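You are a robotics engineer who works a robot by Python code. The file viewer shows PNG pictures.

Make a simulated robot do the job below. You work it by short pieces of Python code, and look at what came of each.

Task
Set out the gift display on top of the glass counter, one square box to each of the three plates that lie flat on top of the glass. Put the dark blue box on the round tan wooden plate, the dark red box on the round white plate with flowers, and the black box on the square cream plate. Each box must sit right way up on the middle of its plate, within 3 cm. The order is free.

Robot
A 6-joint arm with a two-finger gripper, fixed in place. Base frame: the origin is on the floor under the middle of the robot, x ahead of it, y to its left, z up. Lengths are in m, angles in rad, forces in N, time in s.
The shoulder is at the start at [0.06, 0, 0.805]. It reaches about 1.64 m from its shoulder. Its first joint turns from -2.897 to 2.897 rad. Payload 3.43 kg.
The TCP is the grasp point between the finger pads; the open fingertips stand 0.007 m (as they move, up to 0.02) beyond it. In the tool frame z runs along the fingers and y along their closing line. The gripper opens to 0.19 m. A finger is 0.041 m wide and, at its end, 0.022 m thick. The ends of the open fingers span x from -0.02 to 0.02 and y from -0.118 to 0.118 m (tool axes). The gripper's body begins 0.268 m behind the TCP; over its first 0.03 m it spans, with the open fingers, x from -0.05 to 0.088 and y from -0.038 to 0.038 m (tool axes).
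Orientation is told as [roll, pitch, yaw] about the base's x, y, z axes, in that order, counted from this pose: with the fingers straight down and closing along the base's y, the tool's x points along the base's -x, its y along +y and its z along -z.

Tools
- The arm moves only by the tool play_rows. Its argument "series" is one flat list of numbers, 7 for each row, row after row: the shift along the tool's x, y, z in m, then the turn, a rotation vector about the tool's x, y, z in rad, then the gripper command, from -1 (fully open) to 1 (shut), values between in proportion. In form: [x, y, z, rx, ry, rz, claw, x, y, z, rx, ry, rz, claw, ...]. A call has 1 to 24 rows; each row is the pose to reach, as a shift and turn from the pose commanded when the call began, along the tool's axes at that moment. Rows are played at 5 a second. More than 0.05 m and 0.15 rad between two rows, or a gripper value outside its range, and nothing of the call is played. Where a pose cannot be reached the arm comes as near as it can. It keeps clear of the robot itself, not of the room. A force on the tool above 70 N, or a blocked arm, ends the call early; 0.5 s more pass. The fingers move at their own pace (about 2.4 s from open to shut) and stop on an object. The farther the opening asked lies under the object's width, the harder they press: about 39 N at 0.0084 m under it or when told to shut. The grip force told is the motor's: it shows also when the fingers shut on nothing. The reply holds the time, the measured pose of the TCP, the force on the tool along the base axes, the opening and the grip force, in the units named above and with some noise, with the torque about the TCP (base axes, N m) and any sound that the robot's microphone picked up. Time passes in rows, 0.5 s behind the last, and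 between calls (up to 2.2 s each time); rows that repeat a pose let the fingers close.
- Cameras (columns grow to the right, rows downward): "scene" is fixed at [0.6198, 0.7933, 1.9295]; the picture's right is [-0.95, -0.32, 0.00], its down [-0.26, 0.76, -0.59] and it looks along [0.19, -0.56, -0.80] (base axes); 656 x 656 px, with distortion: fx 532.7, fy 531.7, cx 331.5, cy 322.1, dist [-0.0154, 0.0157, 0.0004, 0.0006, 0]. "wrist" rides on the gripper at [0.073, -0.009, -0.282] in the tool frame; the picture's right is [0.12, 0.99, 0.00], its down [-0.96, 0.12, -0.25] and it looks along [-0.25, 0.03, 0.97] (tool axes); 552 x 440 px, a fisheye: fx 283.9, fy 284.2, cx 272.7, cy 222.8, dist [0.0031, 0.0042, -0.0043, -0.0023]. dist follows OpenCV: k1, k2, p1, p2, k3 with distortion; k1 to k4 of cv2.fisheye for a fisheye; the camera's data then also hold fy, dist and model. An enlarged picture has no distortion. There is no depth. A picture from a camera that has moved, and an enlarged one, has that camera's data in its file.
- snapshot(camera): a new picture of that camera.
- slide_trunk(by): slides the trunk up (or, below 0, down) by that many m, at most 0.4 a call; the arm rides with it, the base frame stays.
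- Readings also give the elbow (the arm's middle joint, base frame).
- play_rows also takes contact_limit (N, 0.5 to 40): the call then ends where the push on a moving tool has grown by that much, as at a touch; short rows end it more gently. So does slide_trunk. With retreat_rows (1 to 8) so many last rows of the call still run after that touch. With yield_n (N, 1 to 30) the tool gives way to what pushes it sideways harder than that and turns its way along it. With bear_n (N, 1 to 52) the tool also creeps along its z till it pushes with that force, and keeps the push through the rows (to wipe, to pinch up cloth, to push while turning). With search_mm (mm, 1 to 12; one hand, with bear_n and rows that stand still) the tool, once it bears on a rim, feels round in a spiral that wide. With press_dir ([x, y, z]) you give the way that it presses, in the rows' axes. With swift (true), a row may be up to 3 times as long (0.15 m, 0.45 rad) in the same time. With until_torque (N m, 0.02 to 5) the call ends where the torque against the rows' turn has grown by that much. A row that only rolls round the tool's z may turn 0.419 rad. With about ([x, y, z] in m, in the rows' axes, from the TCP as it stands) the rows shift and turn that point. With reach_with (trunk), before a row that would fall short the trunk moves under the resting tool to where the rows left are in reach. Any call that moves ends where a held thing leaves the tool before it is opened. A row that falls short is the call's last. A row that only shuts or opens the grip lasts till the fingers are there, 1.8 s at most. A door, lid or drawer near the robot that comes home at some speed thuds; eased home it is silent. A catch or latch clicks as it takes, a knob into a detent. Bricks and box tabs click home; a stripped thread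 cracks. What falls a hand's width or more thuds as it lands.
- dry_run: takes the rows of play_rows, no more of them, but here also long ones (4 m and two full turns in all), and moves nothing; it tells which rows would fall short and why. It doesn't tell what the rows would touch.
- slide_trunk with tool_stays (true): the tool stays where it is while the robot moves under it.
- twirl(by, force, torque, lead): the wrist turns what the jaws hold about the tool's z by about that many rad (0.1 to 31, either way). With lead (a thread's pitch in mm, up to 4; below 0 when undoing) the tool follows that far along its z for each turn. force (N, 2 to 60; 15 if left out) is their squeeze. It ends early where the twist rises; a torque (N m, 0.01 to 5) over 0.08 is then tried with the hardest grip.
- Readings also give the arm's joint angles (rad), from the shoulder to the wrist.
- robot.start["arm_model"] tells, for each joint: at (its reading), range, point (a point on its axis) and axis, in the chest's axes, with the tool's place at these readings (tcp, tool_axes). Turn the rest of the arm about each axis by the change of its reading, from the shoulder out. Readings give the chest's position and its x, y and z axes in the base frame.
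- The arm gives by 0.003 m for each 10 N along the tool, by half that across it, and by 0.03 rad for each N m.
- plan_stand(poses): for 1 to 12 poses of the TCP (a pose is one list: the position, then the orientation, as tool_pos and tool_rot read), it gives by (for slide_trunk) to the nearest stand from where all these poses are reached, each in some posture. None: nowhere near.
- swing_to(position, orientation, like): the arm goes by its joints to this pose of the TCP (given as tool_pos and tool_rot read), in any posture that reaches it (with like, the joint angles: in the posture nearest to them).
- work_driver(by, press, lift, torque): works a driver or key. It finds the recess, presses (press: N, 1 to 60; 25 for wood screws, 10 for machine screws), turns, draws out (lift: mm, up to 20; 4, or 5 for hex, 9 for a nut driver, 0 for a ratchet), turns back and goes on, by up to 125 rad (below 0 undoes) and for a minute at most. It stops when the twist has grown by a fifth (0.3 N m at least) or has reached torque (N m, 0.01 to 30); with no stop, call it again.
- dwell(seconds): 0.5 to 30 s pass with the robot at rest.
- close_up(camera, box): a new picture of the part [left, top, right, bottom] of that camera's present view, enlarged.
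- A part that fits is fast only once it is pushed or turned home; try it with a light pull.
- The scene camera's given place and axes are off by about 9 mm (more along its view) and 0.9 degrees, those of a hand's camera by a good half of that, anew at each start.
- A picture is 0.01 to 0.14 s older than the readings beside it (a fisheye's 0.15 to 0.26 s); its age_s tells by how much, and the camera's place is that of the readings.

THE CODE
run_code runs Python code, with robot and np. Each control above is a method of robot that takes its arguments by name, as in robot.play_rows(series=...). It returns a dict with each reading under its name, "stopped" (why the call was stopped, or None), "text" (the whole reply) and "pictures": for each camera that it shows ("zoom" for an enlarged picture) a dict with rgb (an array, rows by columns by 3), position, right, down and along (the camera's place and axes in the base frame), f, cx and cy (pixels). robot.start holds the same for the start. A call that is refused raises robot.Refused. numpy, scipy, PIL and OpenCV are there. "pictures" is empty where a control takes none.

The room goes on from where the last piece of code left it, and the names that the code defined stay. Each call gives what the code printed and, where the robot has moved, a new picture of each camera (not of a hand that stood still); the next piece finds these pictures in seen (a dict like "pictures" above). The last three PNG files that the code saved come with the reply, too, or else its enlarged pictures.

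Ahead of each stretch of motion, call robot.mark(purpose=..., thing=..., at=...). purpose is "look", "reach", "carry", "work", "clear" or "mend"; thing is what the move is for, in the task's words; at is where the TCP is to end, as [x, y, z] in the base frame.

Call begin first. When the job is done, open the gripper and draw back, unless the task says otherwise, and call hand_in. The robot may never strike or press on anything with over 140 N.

Request:
begin()

```text
The code runs in /workdir/runs/start0.
clock: 0.0
tool_pos: [0.4787, 0.3447, 1.266]
tool_rot: [0.0, 0.0, 0.001]
force: [0.7, 0.9, 0.7]
wrist_torque: [-0.02, 0.01, -0.01]
finger_gap: 0.1899
grasp_force: 0.1
joint angles: [-0.689, 0.01, 0.0, 1.318, 0.0, 1.812, 0.689]
elbow: [0.1016, 0.036, 1.5138]
trunk travel left (down, up): [-0.18, 0.06]
chest position: [-0.0014, 0.0014, 0.8062]
chest axes: [[1.0, 0.0, 0.0], [0.0, 1.0, -0.0001], [0.0, 0.0001, 1.0]]
at 0 s; pictures: scene, wrist
```

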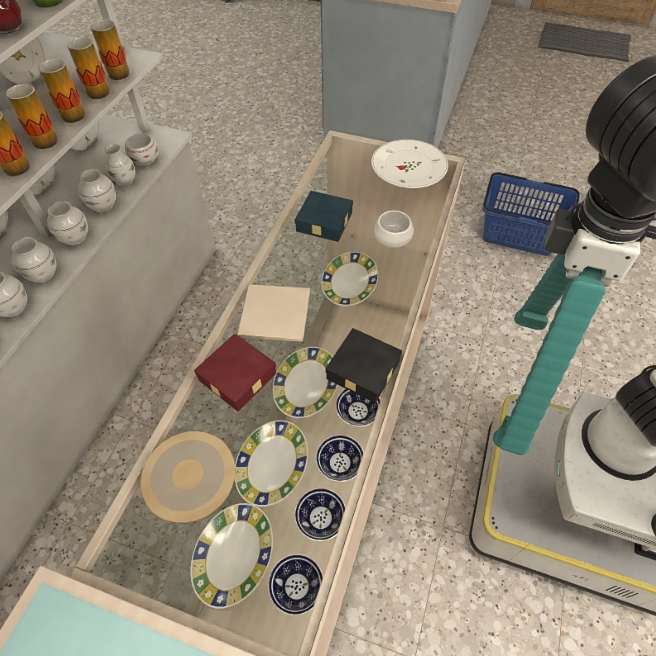

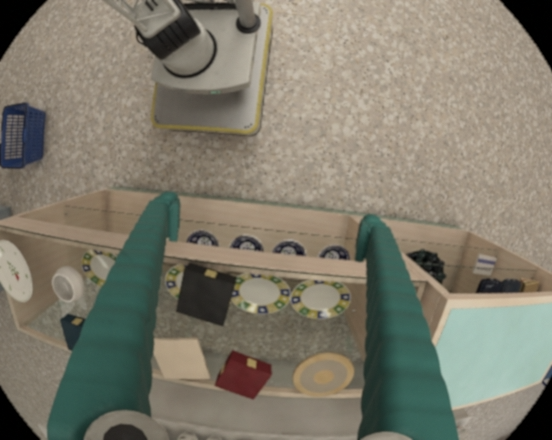

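```python
import cv2, json
from PIL import Image
S=robot.start
print({k:(v if k not in('pictures',) else None) for k,v in S.items()})
for n,p in S['pictures'].items():
    print(n,{k:v for k,v in p.items() if k!='rgb'})
Z={}
for n,b in dict(blue=[270,160,380,270],red=[180,315,290,425],black=[310,310,420,420]).items():
    r=robot.close_up(camera='scene',box=b); Z[n]=r['pictures']['zoom']
    print(n,{k:v for k,v in Z[n].items() if k!='rgb'},Z[n]['rgb'].shape)
    Image.fromarray(Z[n]['rgb']).save(f's_{n}.png')
```

```text
{'stopped': None, 'text': 'clock: 0.0\ntool_pos: [0.4787, 0.3447, 1.266]\ntool_rot: [0.0, 0.0, 0.001]\nforce: [0.7, 0.9, 0.7]\nwrist_torque: [-0.02, 0.01, -0.01]\nfinger_gap: 0.1899\ngrasp_force: 0.1\njoint angles: [-0.689, 0.01, 0.0, 1.318, 0.0, 1.812, 0.689]\nelbow: [0.1016, 0.036, 1.5138]\ntrunk travel left (down, up): [-0.18, 0.06]\nchest position: [-0.0014, 0.0014, 0.8062]\nchest axes: [[1.0, 0.0, 0.0], [0.0, 1.0, -0.0001], [0.0, 0.0001, 1.0]]', 'clock': 0.0, 'tool_pos': [0.4787, 0.3447, 1.266], 'tool_rot': [0.0, 0.0, 0.001], 'force': [0.7, 0.9, 0.7], 'wrist_torque': [-0.02, 0.01, -0.01], 'finger_gap': 0.1899, 'grasp_force': 0.1, 'joint angles': [-0.689, 0.01, 0.0, 1.318, 0.0, 1.812, 0.689], 'elbow': [0.1016, 0.036, 1.5138], 'trunk travel left (down, up)': [-0.18, 0.06], 'chest position': [-0.0014, 0.0014, 0.8062], 'chest axes': [[1.0, 0.0, 0.0], [0.0, 1.0, -0.0001], [0.0, 0.0001, 1.0]], 'pictures': None, 'arm_model': {'at': [-0.68888, 0.011, 0.0, 1.31825, 0.0, 1.81235, 0.68888], 'range': [[-2.86234, 2.86234], [-1.46608, 2.05949], [0.0, 0.0], [0.03491, 2.56563], [-2.86234, 2.86234], [-2.00713, 2.00713], [-3.00197, 3.00197]], 'point': [[0.06, -0.0001, -0.2143], [0.06, -0.0001, 0.0001], [0.0618, 0.0013, 0.2124], [0.1027, 0.035, 0.7071], [0.2168, 0.1289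, 0.7926], [0.478, 0.344, 0.876], [0.478, 0.344, 0.806]], 'axis': [[0.0, 0.0001, -1.0], [-0.6356, 0.772, 0.0001], [0.0, 0.0, 0.0], [-0.6356, 0.772, 0.0001], [0.7496, 0.6172, 0.2394], [-0.6356, 0.772, 0.0], [0.0001, 0.0001, -1.0]], 'slides': [False, False, False, False, False, False, False], 'tcp': [0.478, 0.344, 0.461], 'tool_axes': [[-1.0, 0.0, -0.0001], [0.0, 1.0, 0.0001], [0.0001, 0.0001, -1.0]]}}
scene {'position': array([0.6198, 0.7933, 1.9295]), 'right': array([-0.9473, -0.3203,  0.    ]), 'down': array([-0.2577,  0.7621, -0.594 ]), 'along': array([ 0.1903, -0.5627, -0.8045]), 'f': 532.7, 'cx': 331.5, 'cy': 322.1, 'fy': 531.7, 'dist': array([-0.0154,  0.0157,  0.0004,  0.0006,  0.    ]), 'model': 'radial', 'age_s': 0.073}
wrist {'position': array([0.4047, 0.3342, 1.5484]), 'right': array([-0.1194,  0.9929, -0.0011]), 'down': array([0.9613, 0.116 , 0.25  ]), 'along': array([ 0.2483,  0.0288, -0.9683]), 'f': 283.9, 'cx': 272.7, 'cy': 222.8, 'fy': 284.2, 'dist': array([ 0.0031,  0.0042, -0.0043, -0.0023]), 'model': 'fisheye', 'age_s': 0.228}
blue {'position': array([0.6198, 0.7933, 1.9295]), 'right': array([-0.9473, -0.3203,  0.    ]), 'down': array([-0.2577,  0.7621, -0.594 ]), 'along': array([ 0.1903, -0.5627, -0.8045]), 'f': 3162.4, 'cx': 366.8, 'cy': 965.7, 'age_s': 0.073} (656, 656, 3)
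red {'position': array([0.6198, 0.7933, 1.9295]), 'right': array([-0.9473, -0.3203,  0.    ]), 'down': array([-0.2577,  0.7621, -0.594 ]), 'along': array([ 0.1903, -0.5627, -0.8045]), 'f': 3164.8, 'cx': 902.1, 'cy': 42.3, 'age_s': 0.073} (656, 656, 3)
black {'position': array([0.6198, 0.7933, 1.9295]), 'right': array([-0.9473, -0.3203,  0.    ]), 'down': array([-0.2577,  0.7621, -0.594 ]), 'along': array([ 0.1903, -0.5627, -0.8045]), 'f': 3169.5, 'cx': 128.4, 'cy': 71.9, 'age_s': 0.073} (656, 656, 3)
at 0 s; pictures: s_blue.png, s_red.png, s_black.png
```

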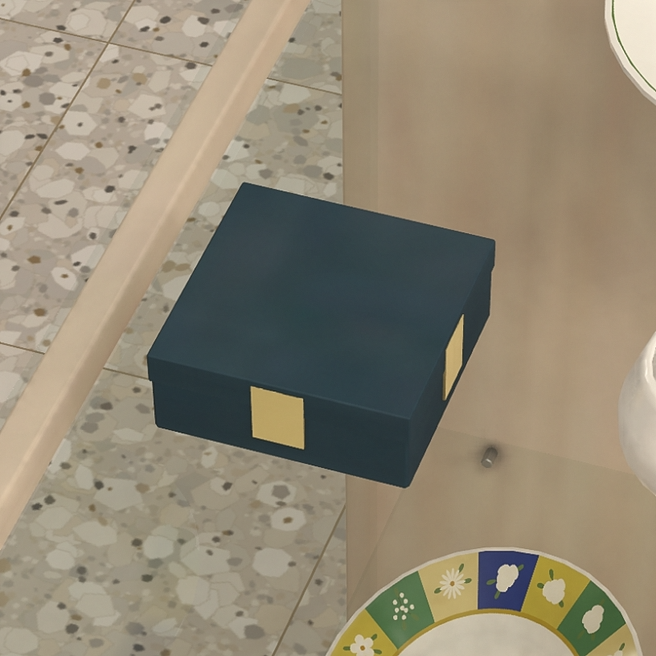

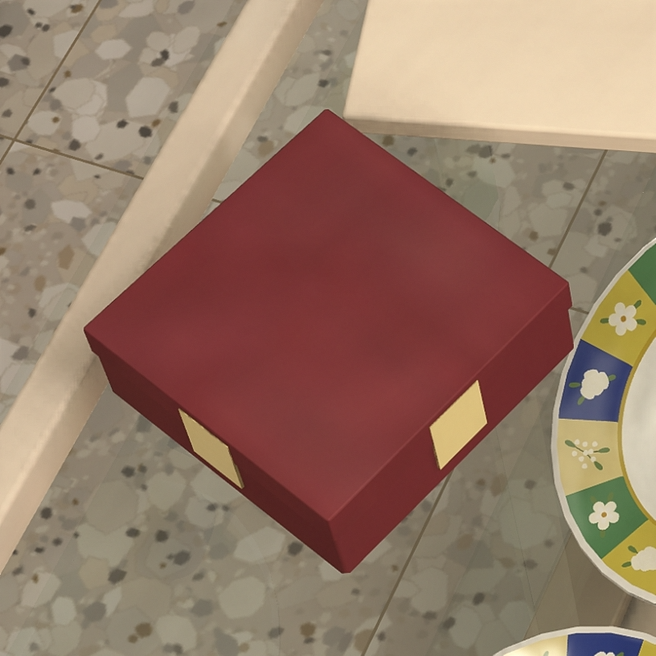

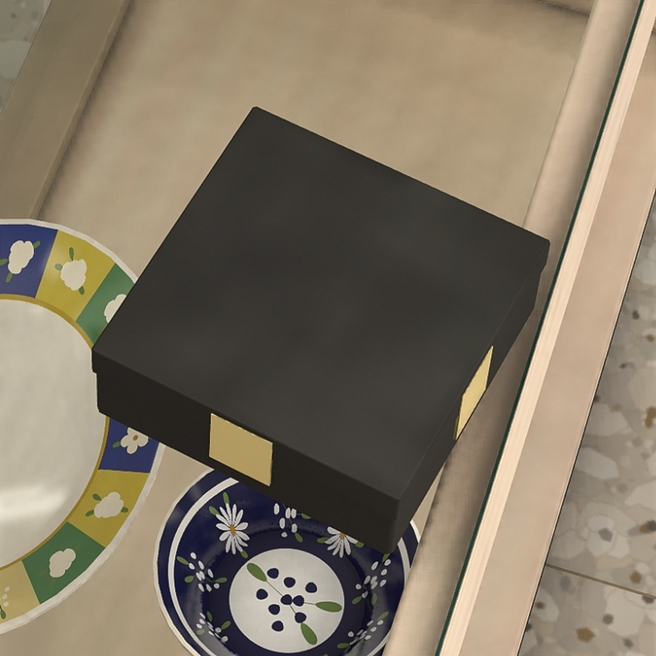

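```python
for n,b in dict(white=[355,110,465,220],cream=[220,260,330,370],tan=[130,418,248,536]).items():
    r=robot.close_up(camera='scene',box=b); Z[n]=r['pictures']['zoom']
    print(n,{k:v for k,v in Z[n].items() if k!='rgb'},Z[n]['rgb'].shape)
    Image.fromarray(Z[n]['rgb']).save(f's_{n}.png')
```

```text
white {'position': array([0.6198, 0.7933, 1.9295]), 'right': array([-0.9473, -0.3203,  0.    ]), 'down': array([-0.2577,  0.7621, -0.594 ]), 'along': array([ 0.1903, -0.5627, -0.8045]), 'f': 3155.3, 'cx': -138.0, 'cy': 1262.3, 'age_s': 0.073} (656, 656, 3)
cream {'position': array([0.6198, 0.7933, 1.9295]), 'right': array([-0.9473, -0.3203,  0.    ]), 'down': array([-0.2577,  0.7621, -0.594 ]), 'along': array([ 0.1903, -0.5627, -0.8045]), 'f': 3167.2, 'cx': 664.3, 'cy': 370.3, 'age_s': 0.073} (656, 656, 3)
tan {'position': array([0.6198, 0.7933, 1.9295]), 'right': array([-0.9473, -0.3203,  0.    ]), 'down': array([-0.2577,  0.7621, -0.594 ]), 'along': array([ 0.1903, -0.5627, -0.8045]), 'f': 2941.5, 'cx': 1117.2, 'cy': -531.0, 'age_s': 0.073} (656, 656, 3)
at 0 s; pictures: s_white.png, s_cream.png, s_tan.png
```

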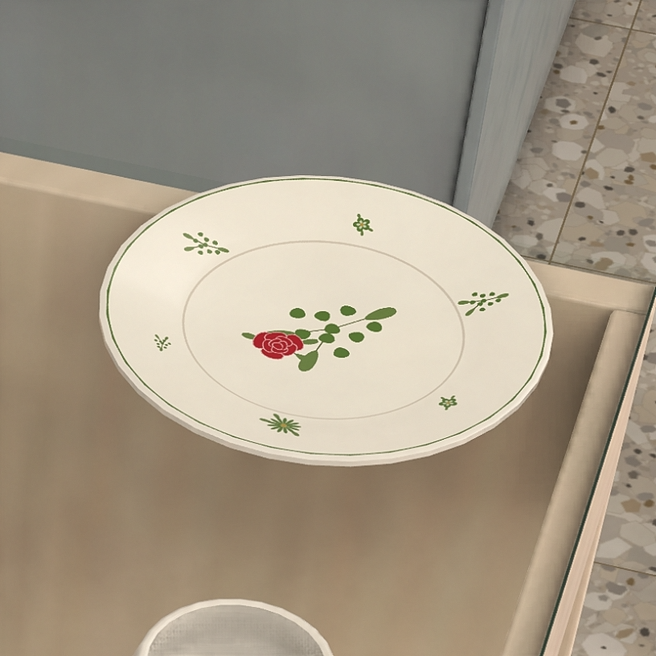

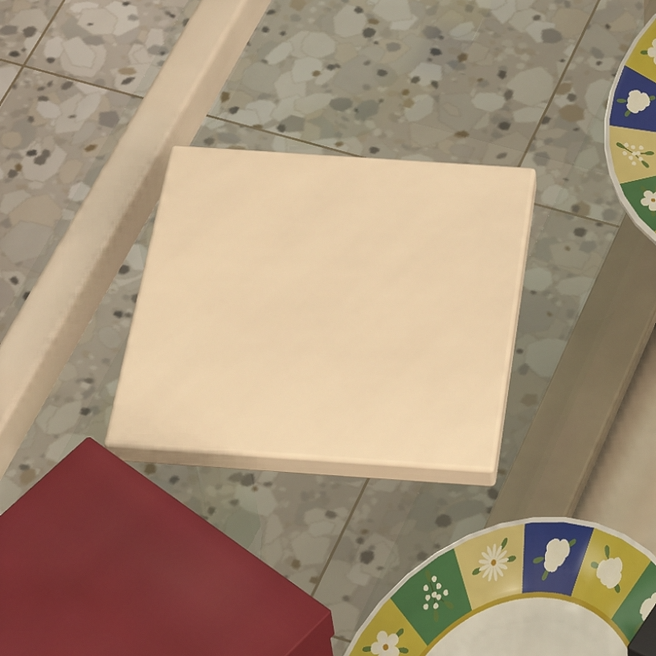

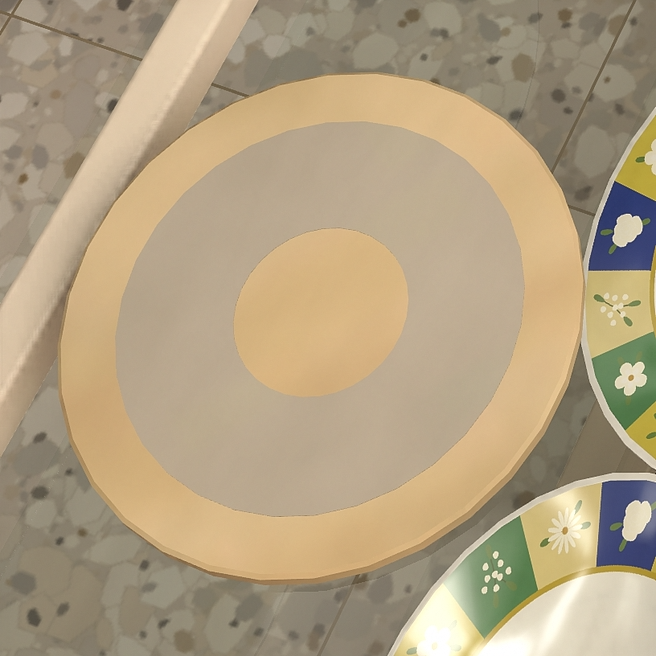

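```python
W={}
for n,b in dict(mid=[140,255,290,405],left=[0,225,140,365],tan=[270,300,400,430]).items():
    r=robot.close_up(camera='wrist',box=b); W[n]=r['pictures']['zoom']
    print(n,{k:v for k,v in W[n].items() if k!='rgb'},W[n]['rgb'].shape)
    Image.fromarray(W[n]['rgb']).save(f'w_{n}.png')
```

```text
mid {'position': array([0.4047, 0.3342, 1.5484]), 'right': array([-0.1194,  0.9929, -0.0011]), 'down': array([0.9613, 0.116 , 0.25  ]), 'along': array([ 0.2483,  0.0288, -0.9683]), 'f': 784.3, 'cx': 481.9, 'cy': -89.7, 'age_s': 0.228} (552, 552, 3)
left {'position': array([0.4047, 0.3342, 1.5484]), 'right': array([-0.1194,  0.9929, -0.0011]), 'down': array([0.9613, 0.116 , 0.25  ]), 'along': array([ 0.2483,  0.0288, -0.9683]), 'f': 469.3, 'cx': 788.3, 'cy': 68.5, 'age_s': 0.228} (552, 552, 3)
tan {'position': array([0.4047, 0.3342, 1.5484]), 'right': array([-0.1194,  0.9929, -0.0011]), 'down': array([0.9613, 0.116 , 0.25  ]), 'along': array([ 0.2483,  0.0288, -0.9683]), 'f': 789.9, 'cx': 42.8, 'cy': -220.3, 'age_s': 0.228} (552, 552, 3)
at 0 s; pictures: w_mid.png, w_left.png, w_tan.png
```

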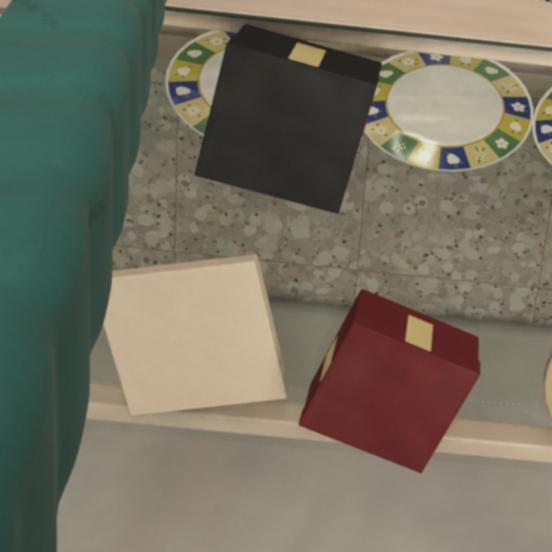

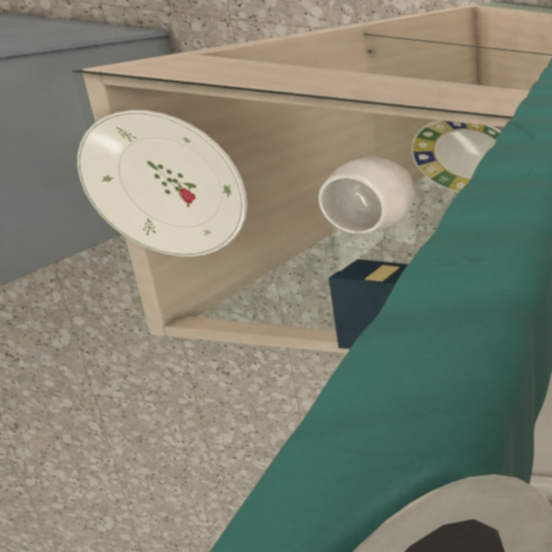

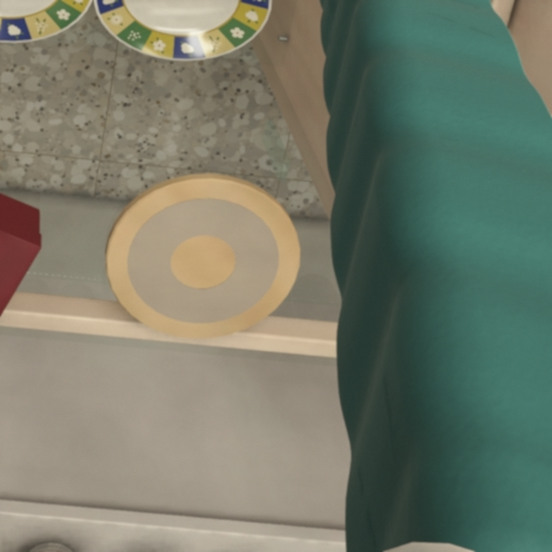

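```python
from scipy.spatial.transform import Rotation as Rot
from scipy.optimize import least_squares
np.set_printoptions(precision=4,suppress=True,linewidth=160)
def camR(p): return np.array([p['right'],p['down'],p['along']]).T
def ray(p,uv):
    d=camR(p)@np.array([(uv[0]-p['cx'])/p['f'],(uv[1]-p['cy'])/p['f'],1]); return np.array(p['position']),d/np.linalg.norm(d)
def tri(rays):
    A=sum(np.eye(3)-np.outer(d,d) for o,d in rays); b=sum((np.eye(3)-np.outer(d,d))@o for o,d in rays)
    X=np.linalg.solve(A,b); return X,[np.linalg.norm(np.cross(X-o,d)) for o,d in rays]
def onz(p,uv,z):
    o,d=ray(p,uv); return o+d*(z-o[2])/d[2]
M=[('blkA','black',(255,107),'mid',(195,175)),('blkB','black',(550,241),'mid',(228,44)),('blkC','black',(400,502),'mid',(379,83)),('blkD','black',(92,349),'mid',(339,213)),
('blkCb','black',(391,555),'mid',(380,62)),
('redA','red',(327,109),'mid',(299,424)),('redB','red',(569,283),'mid',(354,322)),('redC','red',(331,521),'mid',(479,374)),('redD','red',(84,329),'mid',(422,473)),
('redBb','red',(573,347),'mid',(362,290)),('redCb','red',(346,574),'mid',(478,337)),
('crA','cream',(173,146),'mid',(131,415)),('crC','cream',(496,472),'mid',(256,261)),('crD','cream',(106,445),'mid',(284,399)),
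('tan','tan',(321,312),'tan',(203,262)),('rose','white',(278,345),'left',(187,196)),
('bluB','blue',(495,240),'left',(329,277)),('bluA','blue',(244,182),'left',(339,347))]
for n,a,ua,b,ub in M:
    X,e=tri([ray(Z[a],ua),ray(W[b],ub)]); print(n,X,np.round(e,4))
```

```text
blkA [0.7888 0.1487 1.0022] [0.0035 0.0035]
blkB [0.6738 0.1703 1.0019] [0.0034 0.0034]
blkC [0.6946 0.2856 0.9994] [0.0045 0.0045]
blkD [0.8105 0.2639 1.0019] [0.0042 0.0042]
blkCb [0.6963 0.2822 0.9576] [0.0031 0.0031]
redA [1.0205 0.2454 1.0057] [0.0042 0.0042]
redB [0.9115 0.2842 1.0039] [0.0042 0.0042]
redC [0.95   0.3939 1.0049] [0.0039 0.0039]
redD [1.0587 0.3562 1.0078] [0.0043 0.0043]
redBb [0.9132 0.2856 0.9639] [0.0035 0.0035]
redCb [0.9514 0.3928 0.9636] [0.0042 0.0042]
crA [1.062  0.0886 0.9757] [0.0039 0.0039]
crC [0.8866 0.1931 0.9742] [0.0042 0.0042]
crD [1.0277 0.2264 0.9744] [0.0028 0.0028]
tan [0.9817 0.5441 0.9731] [0.0048 0.0048]
rose [ 0.8317 -0.4504  0.9725] [0.0049 0.0049]
bluB [ 0.9098 -0.2367  1.0064] [0.0046 0.0046]
bluA [ 1.0261 -0.2366  1.0071] [0.0049 0.0049]
at 0 s; pictures: none, as the robot has not moved
```

```python
for n,b in dict(fing=[440,230,670-14,460],tip=[470,370,570,470],cup=[340,175,450,285]).items():
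    r=robot.close_up(camera='scene',box=b); Z[n]=r['pictures']['zoom']
    Image.fromarray(Z[n]['rgb']).save(f's_{n}.png')
for pitch in (0,-0.15,-0.26):
  for n,P,yaw in [('blk',[0.742,0.217,0.99],-0.185),('cream',[0.974,0.141,1.08],0.235),('red',[0.985,0.32,1.10],-0.34),('white',[0.81,-0.46,1.12],-0.3),('blue',[0.968,-0.178,1.12],0),('tan',[0.982,0.544,1.0],0.3),('tanhi',[0.982,0.544,1.08],0.3)]:
    r=robot.plan_stand(poses=[P+[0,pitch,yaw]]); print(pitch,n,r['text'])
```

```text
0 blk by: 0.0
0 cream by: 0.0
0 red by: None
0 white by: 0.0
0 blue by: None
0 tan by: None
0 tanhi by: None
-0.15 blk by: 0.0
-0.15 cream by: 0.0
-0.15 red by: None
-0.15 white by: 0.0
-0.15 blue by: 0.0
-0.15 tan by: None
-0.15 tanhi by: None
-0.26 blk by: 0.0
-0.26 cream by: 0.0
-0.26 red by: 0.0
-0.26 white by: 0.0
-0.26 blue by: 0.0
-0.26 tan by: 0.0
-0.26 tanhi by: None
at 0 s; pictures: scene, wrist, s_fing.png, s_tip.png, s_cup.png
```

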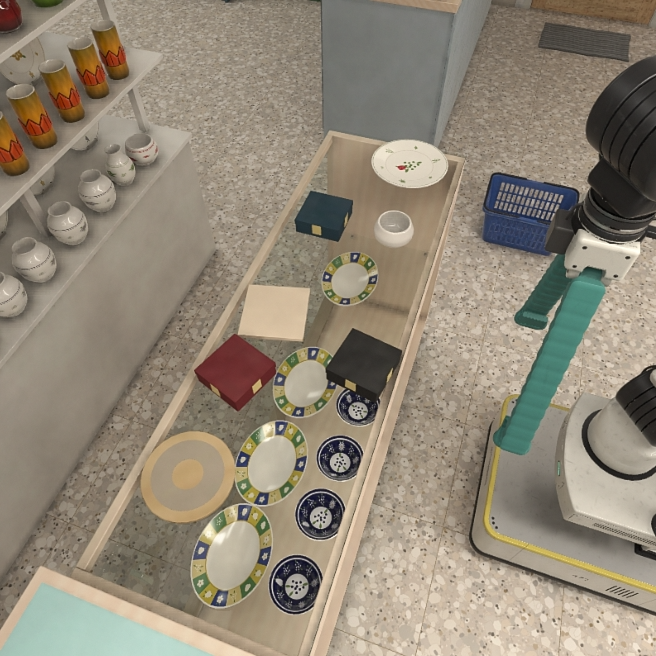

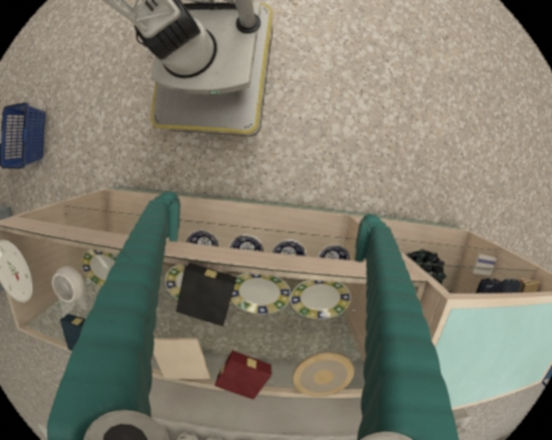

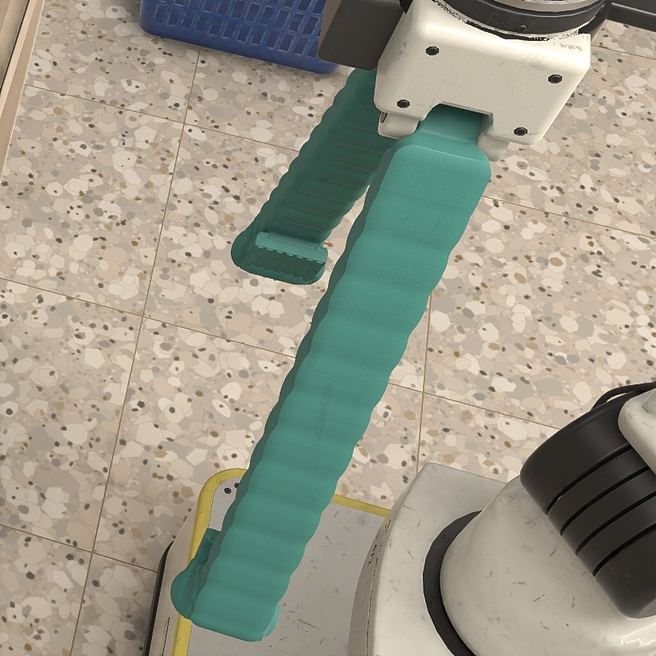

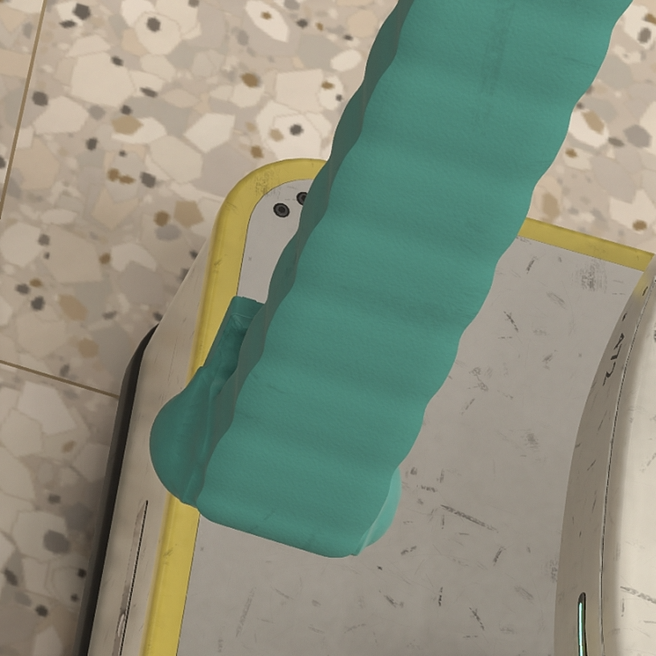

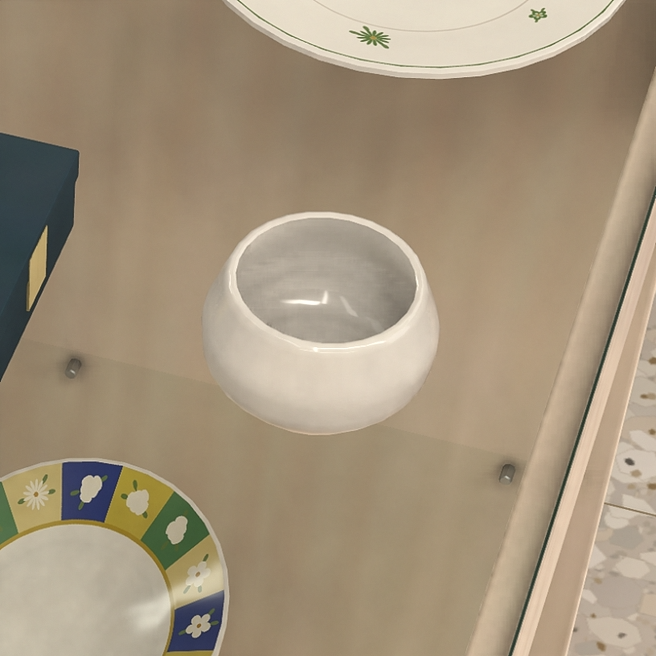

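```python
R0=np.diag([-1.,1,-1])
def RR(rpy): return Rot.from_euler('xyz',rpy).as_matrix()@R0
def wristd(P,rpy):
    w=np.array(P)-0.415*RR(rpy)[:,2]; return np.linalg.norm(w-np.array([0.0586,0.0013,0.8062]))
for pitch in (-0.26,-0.35,-0.45):
  print(pitch,[(n,round(wristd(P,[0,pitch,yaw]),3)) for n,P,yaw in [('blk',[0.742,0.217,0.99],-0.185),('cream',[0.974,0.141,1.06],0.235),('red',[0.985,0.32,1.06],-0.34),('white',[0.81,-0.46,1.10],-0.3),('blue',[0.968,-0.178,1.08],0),('tan',[0.982,0.544,1.0],0.5),('tanhi',[0.97,0.53,1.05],0.5)]])
# bundle adjustment
OBS=[]  # (cam, pic, name, uv)
def add(cam,pic,d):
    for k,uv in d.items(): OBS.append((cam,pic,k,np.array(uv,float)))
add('s',Z['black'],{'blk.A':(255,107),'blk.B':(550,241),'blk.C':(400,502),'blk.D':(92,349),'blk.Cb':(391,555),'blk.Db':(99,410)})
add('s',Z['red'],{'red.A':(327,109),'red.B':(569,283),'red.C':(331,521),'red.D':(84,329),'red.Bb':(574,347),'red.Cb':(346,575),'red.Db':(112,391)})
add('s',Z['blue'],{'blu.A':(244,182),'blu.B':(495,240),'blu.C':(411,420),'blu.D':(147,355),'blu.Bb':(490,311),'blu.Cb':(408,489),'blu.Db':(157,426)})
add('s',Z['cream'],{'cr.A':(173,146),'cr.B':(535,169),'cr.C':(496,472),'cr.D':(106,445)})
add('s',Z['tan'],{'tan':(321,312)}); add('s',Z['white'],{'rose':(278,345),'f1':(362,224),'f2':(283,425),'f3':(448,402),'f4':(162,343)}); add('s',Z['cup'],{'cup':(326,279)})
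add('w',W['mid'],{'blk.A':(195,175),'blk.B':(228,44),'blk.C':(379,83),'blk.D':(339,213),'blk.Cb':(381,62),'blk.Bb':(244,25),'red.A':(299,424),'red.B':(354,322),'red.C':(479,374),'red.D':(422,473),'red.Bb':(362,290),'red.Cb':(478,337),'cr.A':(131,415),'cr.C':(256,261),'cr.D':(284,399)})
add('w',W['tan'],{'tan':(203,262)}); add('w',W['left'],{'rose':(187,196),'blu.B':(329,277),'blu.A':(339,347),'f1':(108,179),'f2':(227,190),'f3':(187,140),'f4':(207,232),'cup':(351,205)})
SG={'A':(1,-1),'B':(-1,-1),'C':(-1,1),'D':(1,1)}
PAR={'ds':np.zeros(6),'dw':np.zeros(6),'g':np.array([0.96]),'dim':np.array([0.117,0.113,0.045]),
 'blk':np.array([0.742,0.217,-0.185]),'red':np.array([0.985,0.32,-0.34]),'blu':np.array([0.968,-0.178,0.]),'cr':np.array([0.974,0.141,0.235,0.143,0.974]),
 'tan':np.array([0.98,0.544,0.973]),'rose':np.array([0.83,-0.45,0.97]),'f1':np.array([0.8,-0.55,0.97]),'f2':np.array([0.8,-0.4,0.97]),'f3':np.array([0.75,-0.42,0.97]),'f4':np.array([0.88,-0.45,0.97]),'cup':np.array([0.79,-0.2,1.02])}
def point(P,name):
    if '.' not in name: return P[name]
    o,c=name.split('.'); q=P[o]; sx,sy=SG[c[0]]
    if o=='cr': w,z=q[3],q[4]
    else:
        zb=P['g'][0] if len(q)==3 else q[3]
        w,z=(P['dim'][1],zb) if c.endswith('b') else (P['dim'][0],zb+P['dim'][2])
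    cs,sn=np.cos(q[2]),np.sin(q[2])
    return np.array([q[0]+w/2*(sx*cs-sy*sn),q[1]+w/2*(sx*sn+sy*cs),z])
def corr(P,cam,pic):
    d=P['d'+cam]; R=camR(pic); R2=R@Rot.from_rotvec(d[3:]).as_matrix()
    q=dict(pic); q['position']=np.array(pic['position'])+R@d[:3]; q['right'],q['down'],q['along']=R2.T; return q
def proj(p,X):
    c=camR(p).T@(np.array(X)-p['position']); return np.array([p['cx']+p['f']*c[0]/c[2],p['cy']+p['f']*c[1]/c[2]])
def BA(verbose=True):
    keys=list(PAR); sz=[len(PAR[k]) for k in keys]
    def un(x): return dict(zip(keys,np.split(x,np.cumsum(sz)[:-1])))
    def res(x):
        P=un(x); r=[P['ds']/np.array([.006,.006,.012,.01,.01,.01]),P['dw']/np.array([.0035,.0035,.007,.006,.006,.006])]
        C={}
        for cam,pic,n,uv in OBS:
            if id(pic) not in C: C[id(pic)]=corr(P,cam,pic)
            o,d=ray(C[id(pic)],uv); v=point(P,n)-o; v/=np.linalg.norm(v)
            r.append((v-d)/(0.0006 if cam=='s' else 0.002))
        return np.concatenate(r)
    s=least_squares(res,np.concatenate([PAR[k] for k in keys]),loss='soft_l1',x_scale=0.01)
    sd=un(np.sqrt(np.diag(np.linalg.pinv(s.jac.T@s.jac)))); PAR.update(un(s.x))
    if verbose:
        for k in keys: print(k,PAR[k],'+-',sd[k])
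        e=np.linalg.norm(s.fun[12:].reshape(-1,3),axis=1); print('rms',np.sqrt((e**2).mean()),[(OBS[i][0],OBS[i][2],round(e[i],1)) for i in np.argsort(-e)[:5]])
BA()
```

```text
-0.26 [('blk', np.float64(0.856)), ('cream', np.float64(1.049)), ('red', np.float64(1.112)), ('white', np.float64(1.044)), ('blue', np.float64(1.064)), ('tan', np.float64(1.133)), ('tanhi', np.float64(1.146))]
-0.35 [('blk', np.float64(0.826)), ('cream', np.float64(1.015)), ('red', np.float64(1.084)), ('white', np.float64(1.011)), ('blue', np.float64(1.03)), ('tan', np.float64(1.097)), ('tanhi', np.float64(1.11))]
-0.45 [('blk', np.float64(0.793)), ('cream', np.float64(0.975)), ('red', np.float64(1.053)), ('white', np.float64(0.973)), ('blue', np.float64(0.991)), ('tan', np.float64(1.056)), ('tanhi', np.float64(1.069))]
ds [ 0.0022 -0.0004 -0.0064 -0.0093 -0.0021 -0.0062] +- [0.0058 0.0048 0.011  0.0037 0.0047 0.0053]
dw [-0.      0.0006  0.0027  0.0071 -0.0015  0.003 ] +- [0.0034 0.0034 0.0064 0.0051 0.0037 0.0057]
g [0.945] +- [0.0131]
dim [0.119  0.1167 0.0423] +- [0.0023 0.0022 0.001 ]
blk [ 0.7419  0.2158 -0.1813] +- [0.0068 0.0054 0.0069]
red [ 0.9907  0.3198 -0.341 ] +- [0.0107 0.0052 0.007 ]
blu [ 0.9737 -0.1881  0.0025] +- [0.0113 0.0122 0.0077]
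cr [0.9798 0.1372 0.2516 0.1467 0.9556] +- [0.0108 0.0072 0.0072 0.0029 0.0133]
tan [0.987  0.5481 0.954 ] +- [0.0106 0.006  0.0133]
rose [ 0.8355 -0.4657  0.9519] +- [0.0105 0.0199 0.0153]
f1 [ 0.8185 -0.5649  0.957 ] +- [0.0107 0.0226 0.0157]
f2 [ 0.8176 -0.4052  0.9546] +- [0.01   0.0183 0.015 ]
f3 [ 0.7472 -0.4465  0.9552] +- [0.0091 0.0197 0.0154]
f4 [ 0.8884 -0.4445  0.9551] +- [0.0112 0.0192 0.015 ]
cup [ 0.7871 -0.1891  1.0024] +- [0.0086 0.0128 0.0131]
rms 0.5771660733514189 [('w', 'blk.C', np.float64(1.8)), ('w', 'cr.D', np.float64(1.8)), ('s', 'red.C', np.float64(1.1)), ('s', 'blk.D', np.float64(1.1)), ('s', 'blu.Bb', np.float64(1.0))]
at 0 s; pictures: none, as the robot has not moved
```

```python
from scipy.spatial.transform import Slerp
from scipy.interpolate import BSpline
CMD={'p':np.array(S['tool_pos']),'R':RR(S['tool_rot']),'w':0.19}
def claw(w): return float(np.clip(1-2*w/0.19,-1,1))
def rows_of(poses):
    out=[]
    for p,R,w in poses:
        out+=list(CMD['R'].T@(np.array(p)-CMD['p']))+list(Rot.from_matrix(CMD['R'].T@R).as_rotvec())+[claw(w)]
    return [float(v) for v in out]
def play(poses,**kw):
    r=robot.play_rows(series=rows_of(poses),**kw)
    if r['stopped']: CMD.update(p=np.array(r['tool_pos']),R=RR(r['tool_rot']),w=poses[-1][2])
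    else: CMD.update(p=np.array(poses[-1][0],float),R=poses[-1][1],w=poses[-1][2])
    print(r['text']); return r
def path(ctrl,rpy=None,w=None,vmax=0.046,nmin=3,rot=(0,1),ws=(0,1),ramp=3):
    C=np.array([CMD['p']]+[np.array(c,float) for c in ctrl]); k=min(2,len(C)-1)
    t=np.r_[[0]*k,np.linspace(0,1,len(C)-k+1),[1]*k]; Q=BSpline(t,C,k)(np.linspace(0,1,600))
    s=np.r_[0,np.cumsum(np.linalg.norm(np.diff(Q,axis=0),axis=1))]; L=s[-1]
    R1=CMD['R'] if rpy is None else RR(rpy); w1=CMD['w'] if w is None else w
    sl=Slerp([0,1],Rot.from_matrix([CMD['R'],R1]))
    for n in range(nmin,60):
        i=np.arange(n); v=np.minimum(1,np.minimum(i+0.7,n-i-0.4)/ramp); v=v/v.sum()
        if v.max()*L<=vmax: break
    out=[]
    for u in np.cumsum(v):
        p=np.array([np.interp(u*L,s,Q[:,j]) for j in range(3)])
        a=np.clip((u-rot[0])/(rot[1]-rot[0]),0,1); b=np.clip((u-ws[0])/(ws[1]-ws[0]),0,1)
        out.append((p,sl(a).as_matrix(),CMD['w']+(w1-CMD['w'])*b))
    return out
pre=[0.73,0.218,1.055]
ps=path([[0.70,0.23,1.16],pre],[0,-0.26,-0.181],0.16)
print(len(ps),robot.dry_run(series=rows_of(ps))['text'])
robot.mark(purpose='reach',thing='black box',at=[0.742,0.216,0.975])
r=play(ps)
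```

```text
11 every row is in reach
clock: 3.0
tool_pos: [0.7299, 0.2165, 1.0554]
tool_rot: [-0.001, -0.26, -0.18]
force: [-0.3, -0.1, -0.1]
wrist_torque: [-0.03, 0.0, -0.02]
finger_gap: 0.1599
grasp_force: 0.1
joint angles: [-0.396, 0.075, 0.0, 1.688, -0.155, 1.166, 0.623]
elbow: [0.1504, 0.0362, 1.5091]
joints allow a turn about the tool's z of: [2.269, -3.491]
trunk travel left (down, up): [-0.18, 0.06]
chest position: [-0.0014, 0.0014, 0.8062]
chest axes: [[1.0, 0.0, 0.0], [0.0, 1.0, -0.0001], [0.0, 0.0001, 1.0]]
at 3 s; pictures: scene, wrist
```

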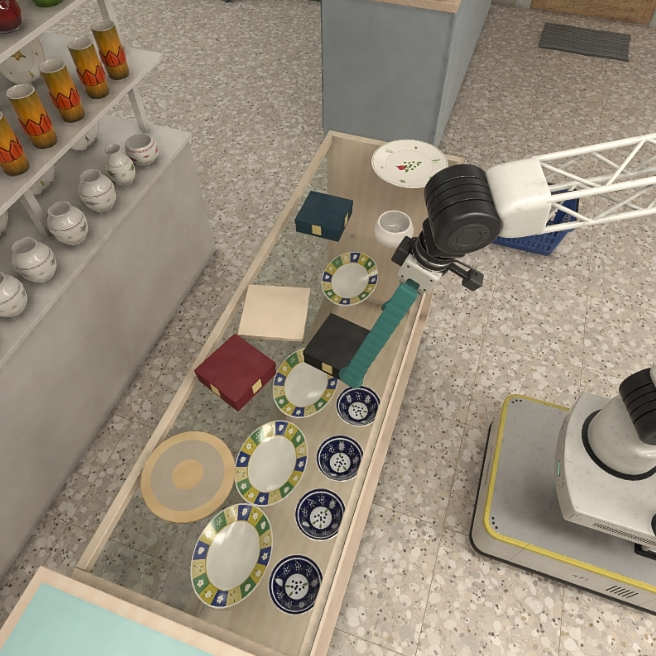

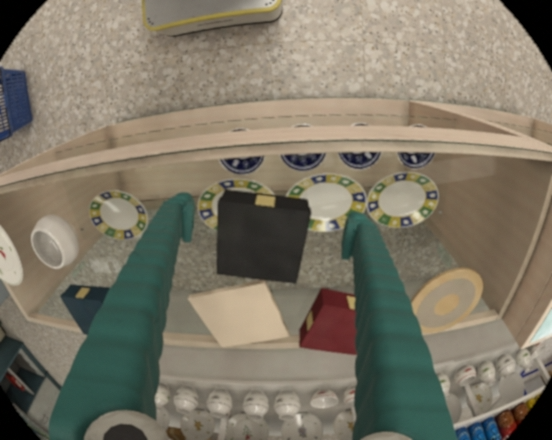

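```python
def cu(cam,b,name):
    p=robot.close_up(camera=cam,box=b)['pictures']['zoom']; Image.fromarray(p['rgb']).save(name+'.png'); return p
Z['black2']=cu('scene',[290,295,400,405],'a')
W['blk2']=cu('wrist',[200,175,325,300],'b')
W['cr2']=cu('wrist',[180,230,370,420],'c')
```

```text
at 3 s; pictures: a.png, b.png, c.png
```

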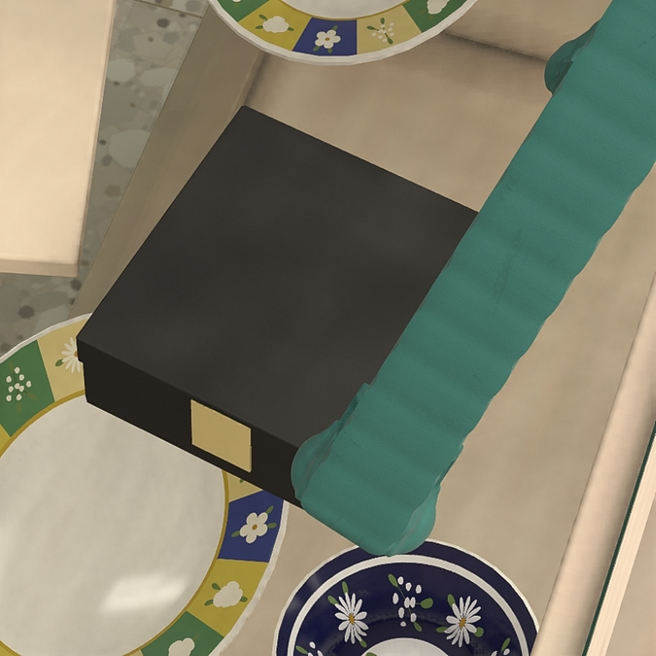

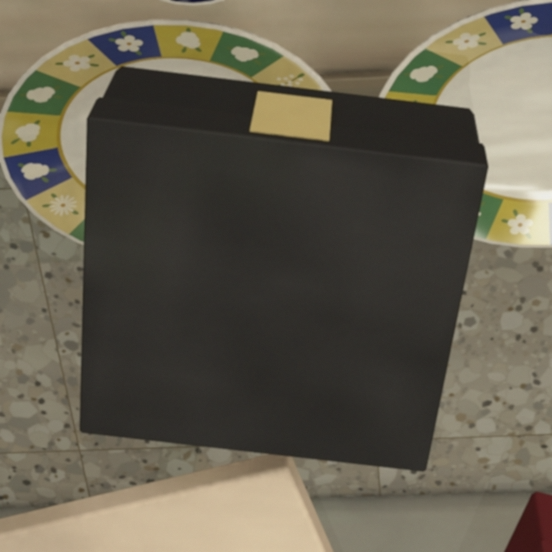

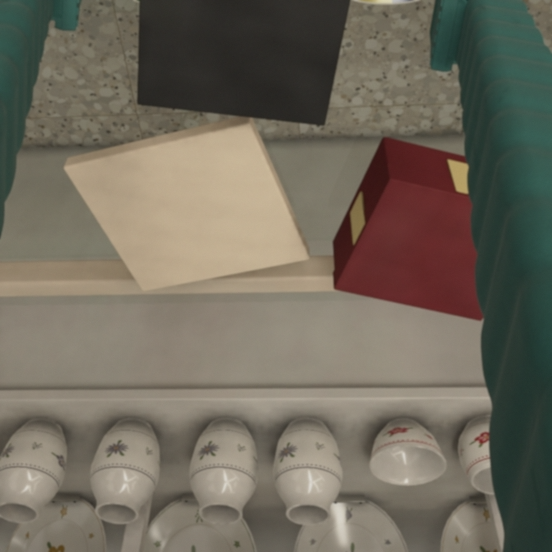

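```python
PAR['bk2']=np.array([0.8,0.2,-0.18])
add('s',Z['black2'],{'bk2.A':(244,105),'bk2.D':(76,339),'bk2.Db':(86,400)})
add('w',W['blk2'],{'bk2.A':(80,432),'bk2.D':(426,471),'bk2.B':(88,117),'bk2.C':(487,164),'bk2.Bb':(118,67),'bk2.Cb':(472,109)})
add('w',W['cr2'],{'cr.A':(143,291),'cr.B':(64,167),'cr.C':(248,123),'cr.D':(306,260),'red.A':(333,288),'red.B':(388,179),'red.Bb':(384,137)})
BA()
W['l2']=cu('wrist',[0,205,130,335],'a')
W['t2']=cu('wrist',[395,250,500,355],'b')
```

```text
ds [ 0.0041  0.0005 -0.0057 -0.0088 -0.0004 -0.0024] +- [0.0048 0.0041 0.006  0.0032 0.0039 0.0038]
dw [ 0.0002  0.      0.002   0.0107 -0.0024  0.0068] +- [0.0032 0.0031 0.0048 0.0035 0.0026 0.0035]
g [0.9436] +- [0.0061]
dim [0.1192 0.1169 0.0421] +- [0.0009 0.001  0.0006]
blk [ 0.7388  0.2143 -0.1853] +- [0.0041 0.0036 0.0053]
red [ 0.9883  0.3172 -0.3441] +- [0.0053 0.0038 0.0055]
blu [ 0.9691 -0.191  -0.0018] +- [0.0057 0.005  0.0063]
cr [0.9767 0.1346 0.2469 0.1462 0.9543] +- [0.0054 0.0039 0.0055 0.0013 0.006 ]
tan [0.9856 0.5458 0.952 ] +- [0.0058 0.0045 0.0075]
rose [ 0.8294 -0.4672  0.9512] +- [0.0058 0.01   0.0085]
f1 [ 0.812  -0.5661  0.9565] +- [0.006  0.0118 0.009 ]
f2 [ 0.8117 -0.4067  0.9539] +- [0.0055 0.0092 0.0082]
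f3 [ 0.7411 -0.4473  0.9547] +- [0.0052 0.0102 0.0087]
f4 [ 0.8825 -0.4464  0.9542] +- [0.0061 0.0095 0.0082]
cup [ 0.782  -0.1902  1.0019] +- [0.0047 0.0063 0.007 ]
bk2 [ 0.7972  0.1912 -0.1915] +- [0.0042 0.0036 0.0057]
rms 0.8139914461248311 [('w', 'cr.D', np.float64(2.8)), ('w', 'red.B', np.float64(2.5)), ('s', 'cr.C', np.float64(1.5)), ('w', 'cr.C', np.float64(1.5)), ('w', 'red.Bb', np.float64(1.5))]
at 3 s; pictures: a.png, b.png
```

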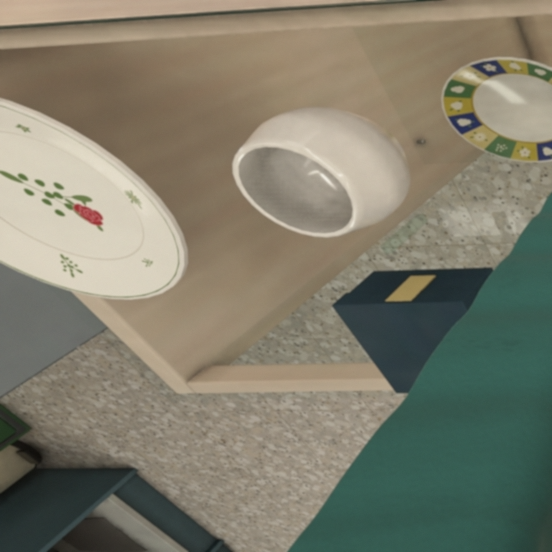

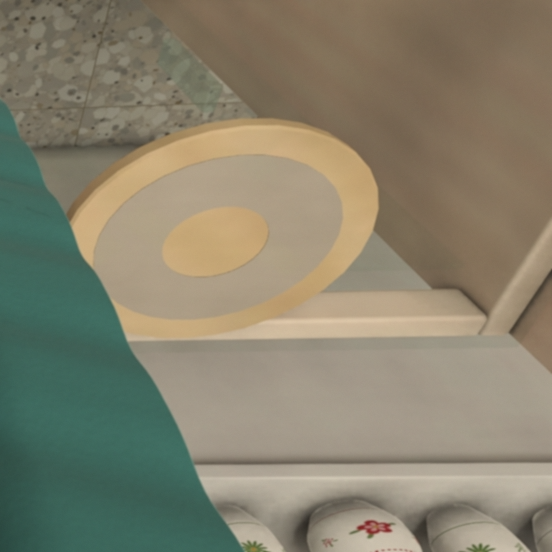

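```python
add('w',W['l2'],{'rose':(88,215),'f2':(132,197),'f3':(23,129),'f4':(147,263),'cup':(295,189),'blu.B':(332,305),'blu.A':(396,392),'blu.Bb':(374,270),'blu.Cb':(494,268)})
add('w',W['t2'],{'tan':(215,243)})
BA()
pw=corr(PAR,'w',W['blk2']); print(pw['position'])
```

```text
ds [ 0.005   0.0014 -0.0114 -0.0083 -0.0056 -0.0064] +- [0.0046 0.004  0.0058 0.003  0.003  0.0033]
dw [-0.0002  0.0007  0.0032  0.0105 -0.0035  0.0024] +- [0.0032 0.0031 0.0045 0.0035 0.0024 0.0027]
g [0.9375] +- [0.005]
dim [0.1206 0.1182 0.0426] +- [0.0007 0.0008 0.0006]
blk [ 0.7435  0.2128 -0.1799] +- [0.0035 0.0036 0.0047]
red [ 0.9951  0.318  -0.3386] +- [0.0044 0.0038 0.0048]
blu [ 0.9791 -0.1955  0.0018] +- [0.0038 0.0044 0.0057]
cr [0.9851 0.1327 0.2525 0.1482 0.9474] +- [0.0041 0.0038 0.0047 0.001  0.0049]
tan [0.9914 0.5488 0.9455] +- [0.0049 0.0044 0.0054]
rose [ 0.84   -0.4778  0.9434] +- [0.0035 0.0074 0.0061]
f1 [ 0.8231 -0.5789  0.9482] +- [0.0038 0.0103 0.0082]
f2 [ 0.8217 -0.417   0.9459] +- [0.0034 0.0069 0.0061]
f3 [ 0.7505 -0.4571  0.9478] +- [0.0032 0.0076 0.0064]
f4 [ 0.8934 -0.4554  0.9474] +- [0.0037 0.007  0.0059]
cup [ 0.7901 -0.1983  0.9942] +- [0.0034 0.0055 0.0057]
bk2 [ 0.8018  0.1897 -0.1872] +- [0.0036 0.0036 0.0056]
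rms 0.8826408988118737 [('w', 'cr.D', np.float64(2.8)), ('s', 'bk2.A', np.float64(2.2)), ('s', 'bk2.D', np.float64(2.1)), ('w', 'red.B', np.float64(2.1)), ('s', 'bk2.Db', np.float64(2.0))]
[0.5899 0.2328 1.3067]
at 3 s; pictures: none, as the robot has not moved
```

```python
G=np.array([0.801,0.191,0.969])
robot.mark(purpose='reach',thing='black box',at=list(G))
ps=path([[0.795,0.192,1.05],[G[0],G[1],1.015],G],[0,-0.26,-0.188],0.16,vmax=0.03)
for p,_,w in ps: print(p)
r=play(ps)
W['blk3']=cu('wrist',[175,135,365,325],'a')
Z['black3']=cu('scene',[290,295,400,405],'b')
W['cr3']=cu('wrist',[160,240,360,440],'c')
```

```text
[0.7358 0.2157 1.0545]
[0.75  0.21  1.053]
[0.7723 0.2012 1.049 ]
[0.7951 0.1924 1.0382]
[0.8    0.1912 1.0122]
[0.8008 0.191  0.9888]
[0.801  0.191  0.9744]
[0.801 0.191 0.969]
clock: 5.1
tool_pos: [0.7982, 0.1908, 0.9687]
tool_rot: [-0.004, -0.259, -0.189]
force: [0.9, 0.7, -0.8]
wrist_torque: [0.0, 0.04, 0.0]
finger_gap: 0.1599
grasp_force: 0.1
joint angles: [-0.321, 0.175, 0.0, 1.731, -0.152, 1.014, 0.576]
elbow: [0.22, 0.0526, 1.4944]
joints allow a turn about the tool's z of: [2.443, -3.491]
trunk travel left (down, up): [-0.18, 0.06]
chest position: [-0.0013, 0.0014, 0.8062]
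chest axes: [[1.0, 0.0, -0.0001], [0.0, 1.0, -0.0001], [0.0001, 0.0001, 1.0]]
at 5 s; pictures: scene, wrist, a.png, b.png, c.png
```

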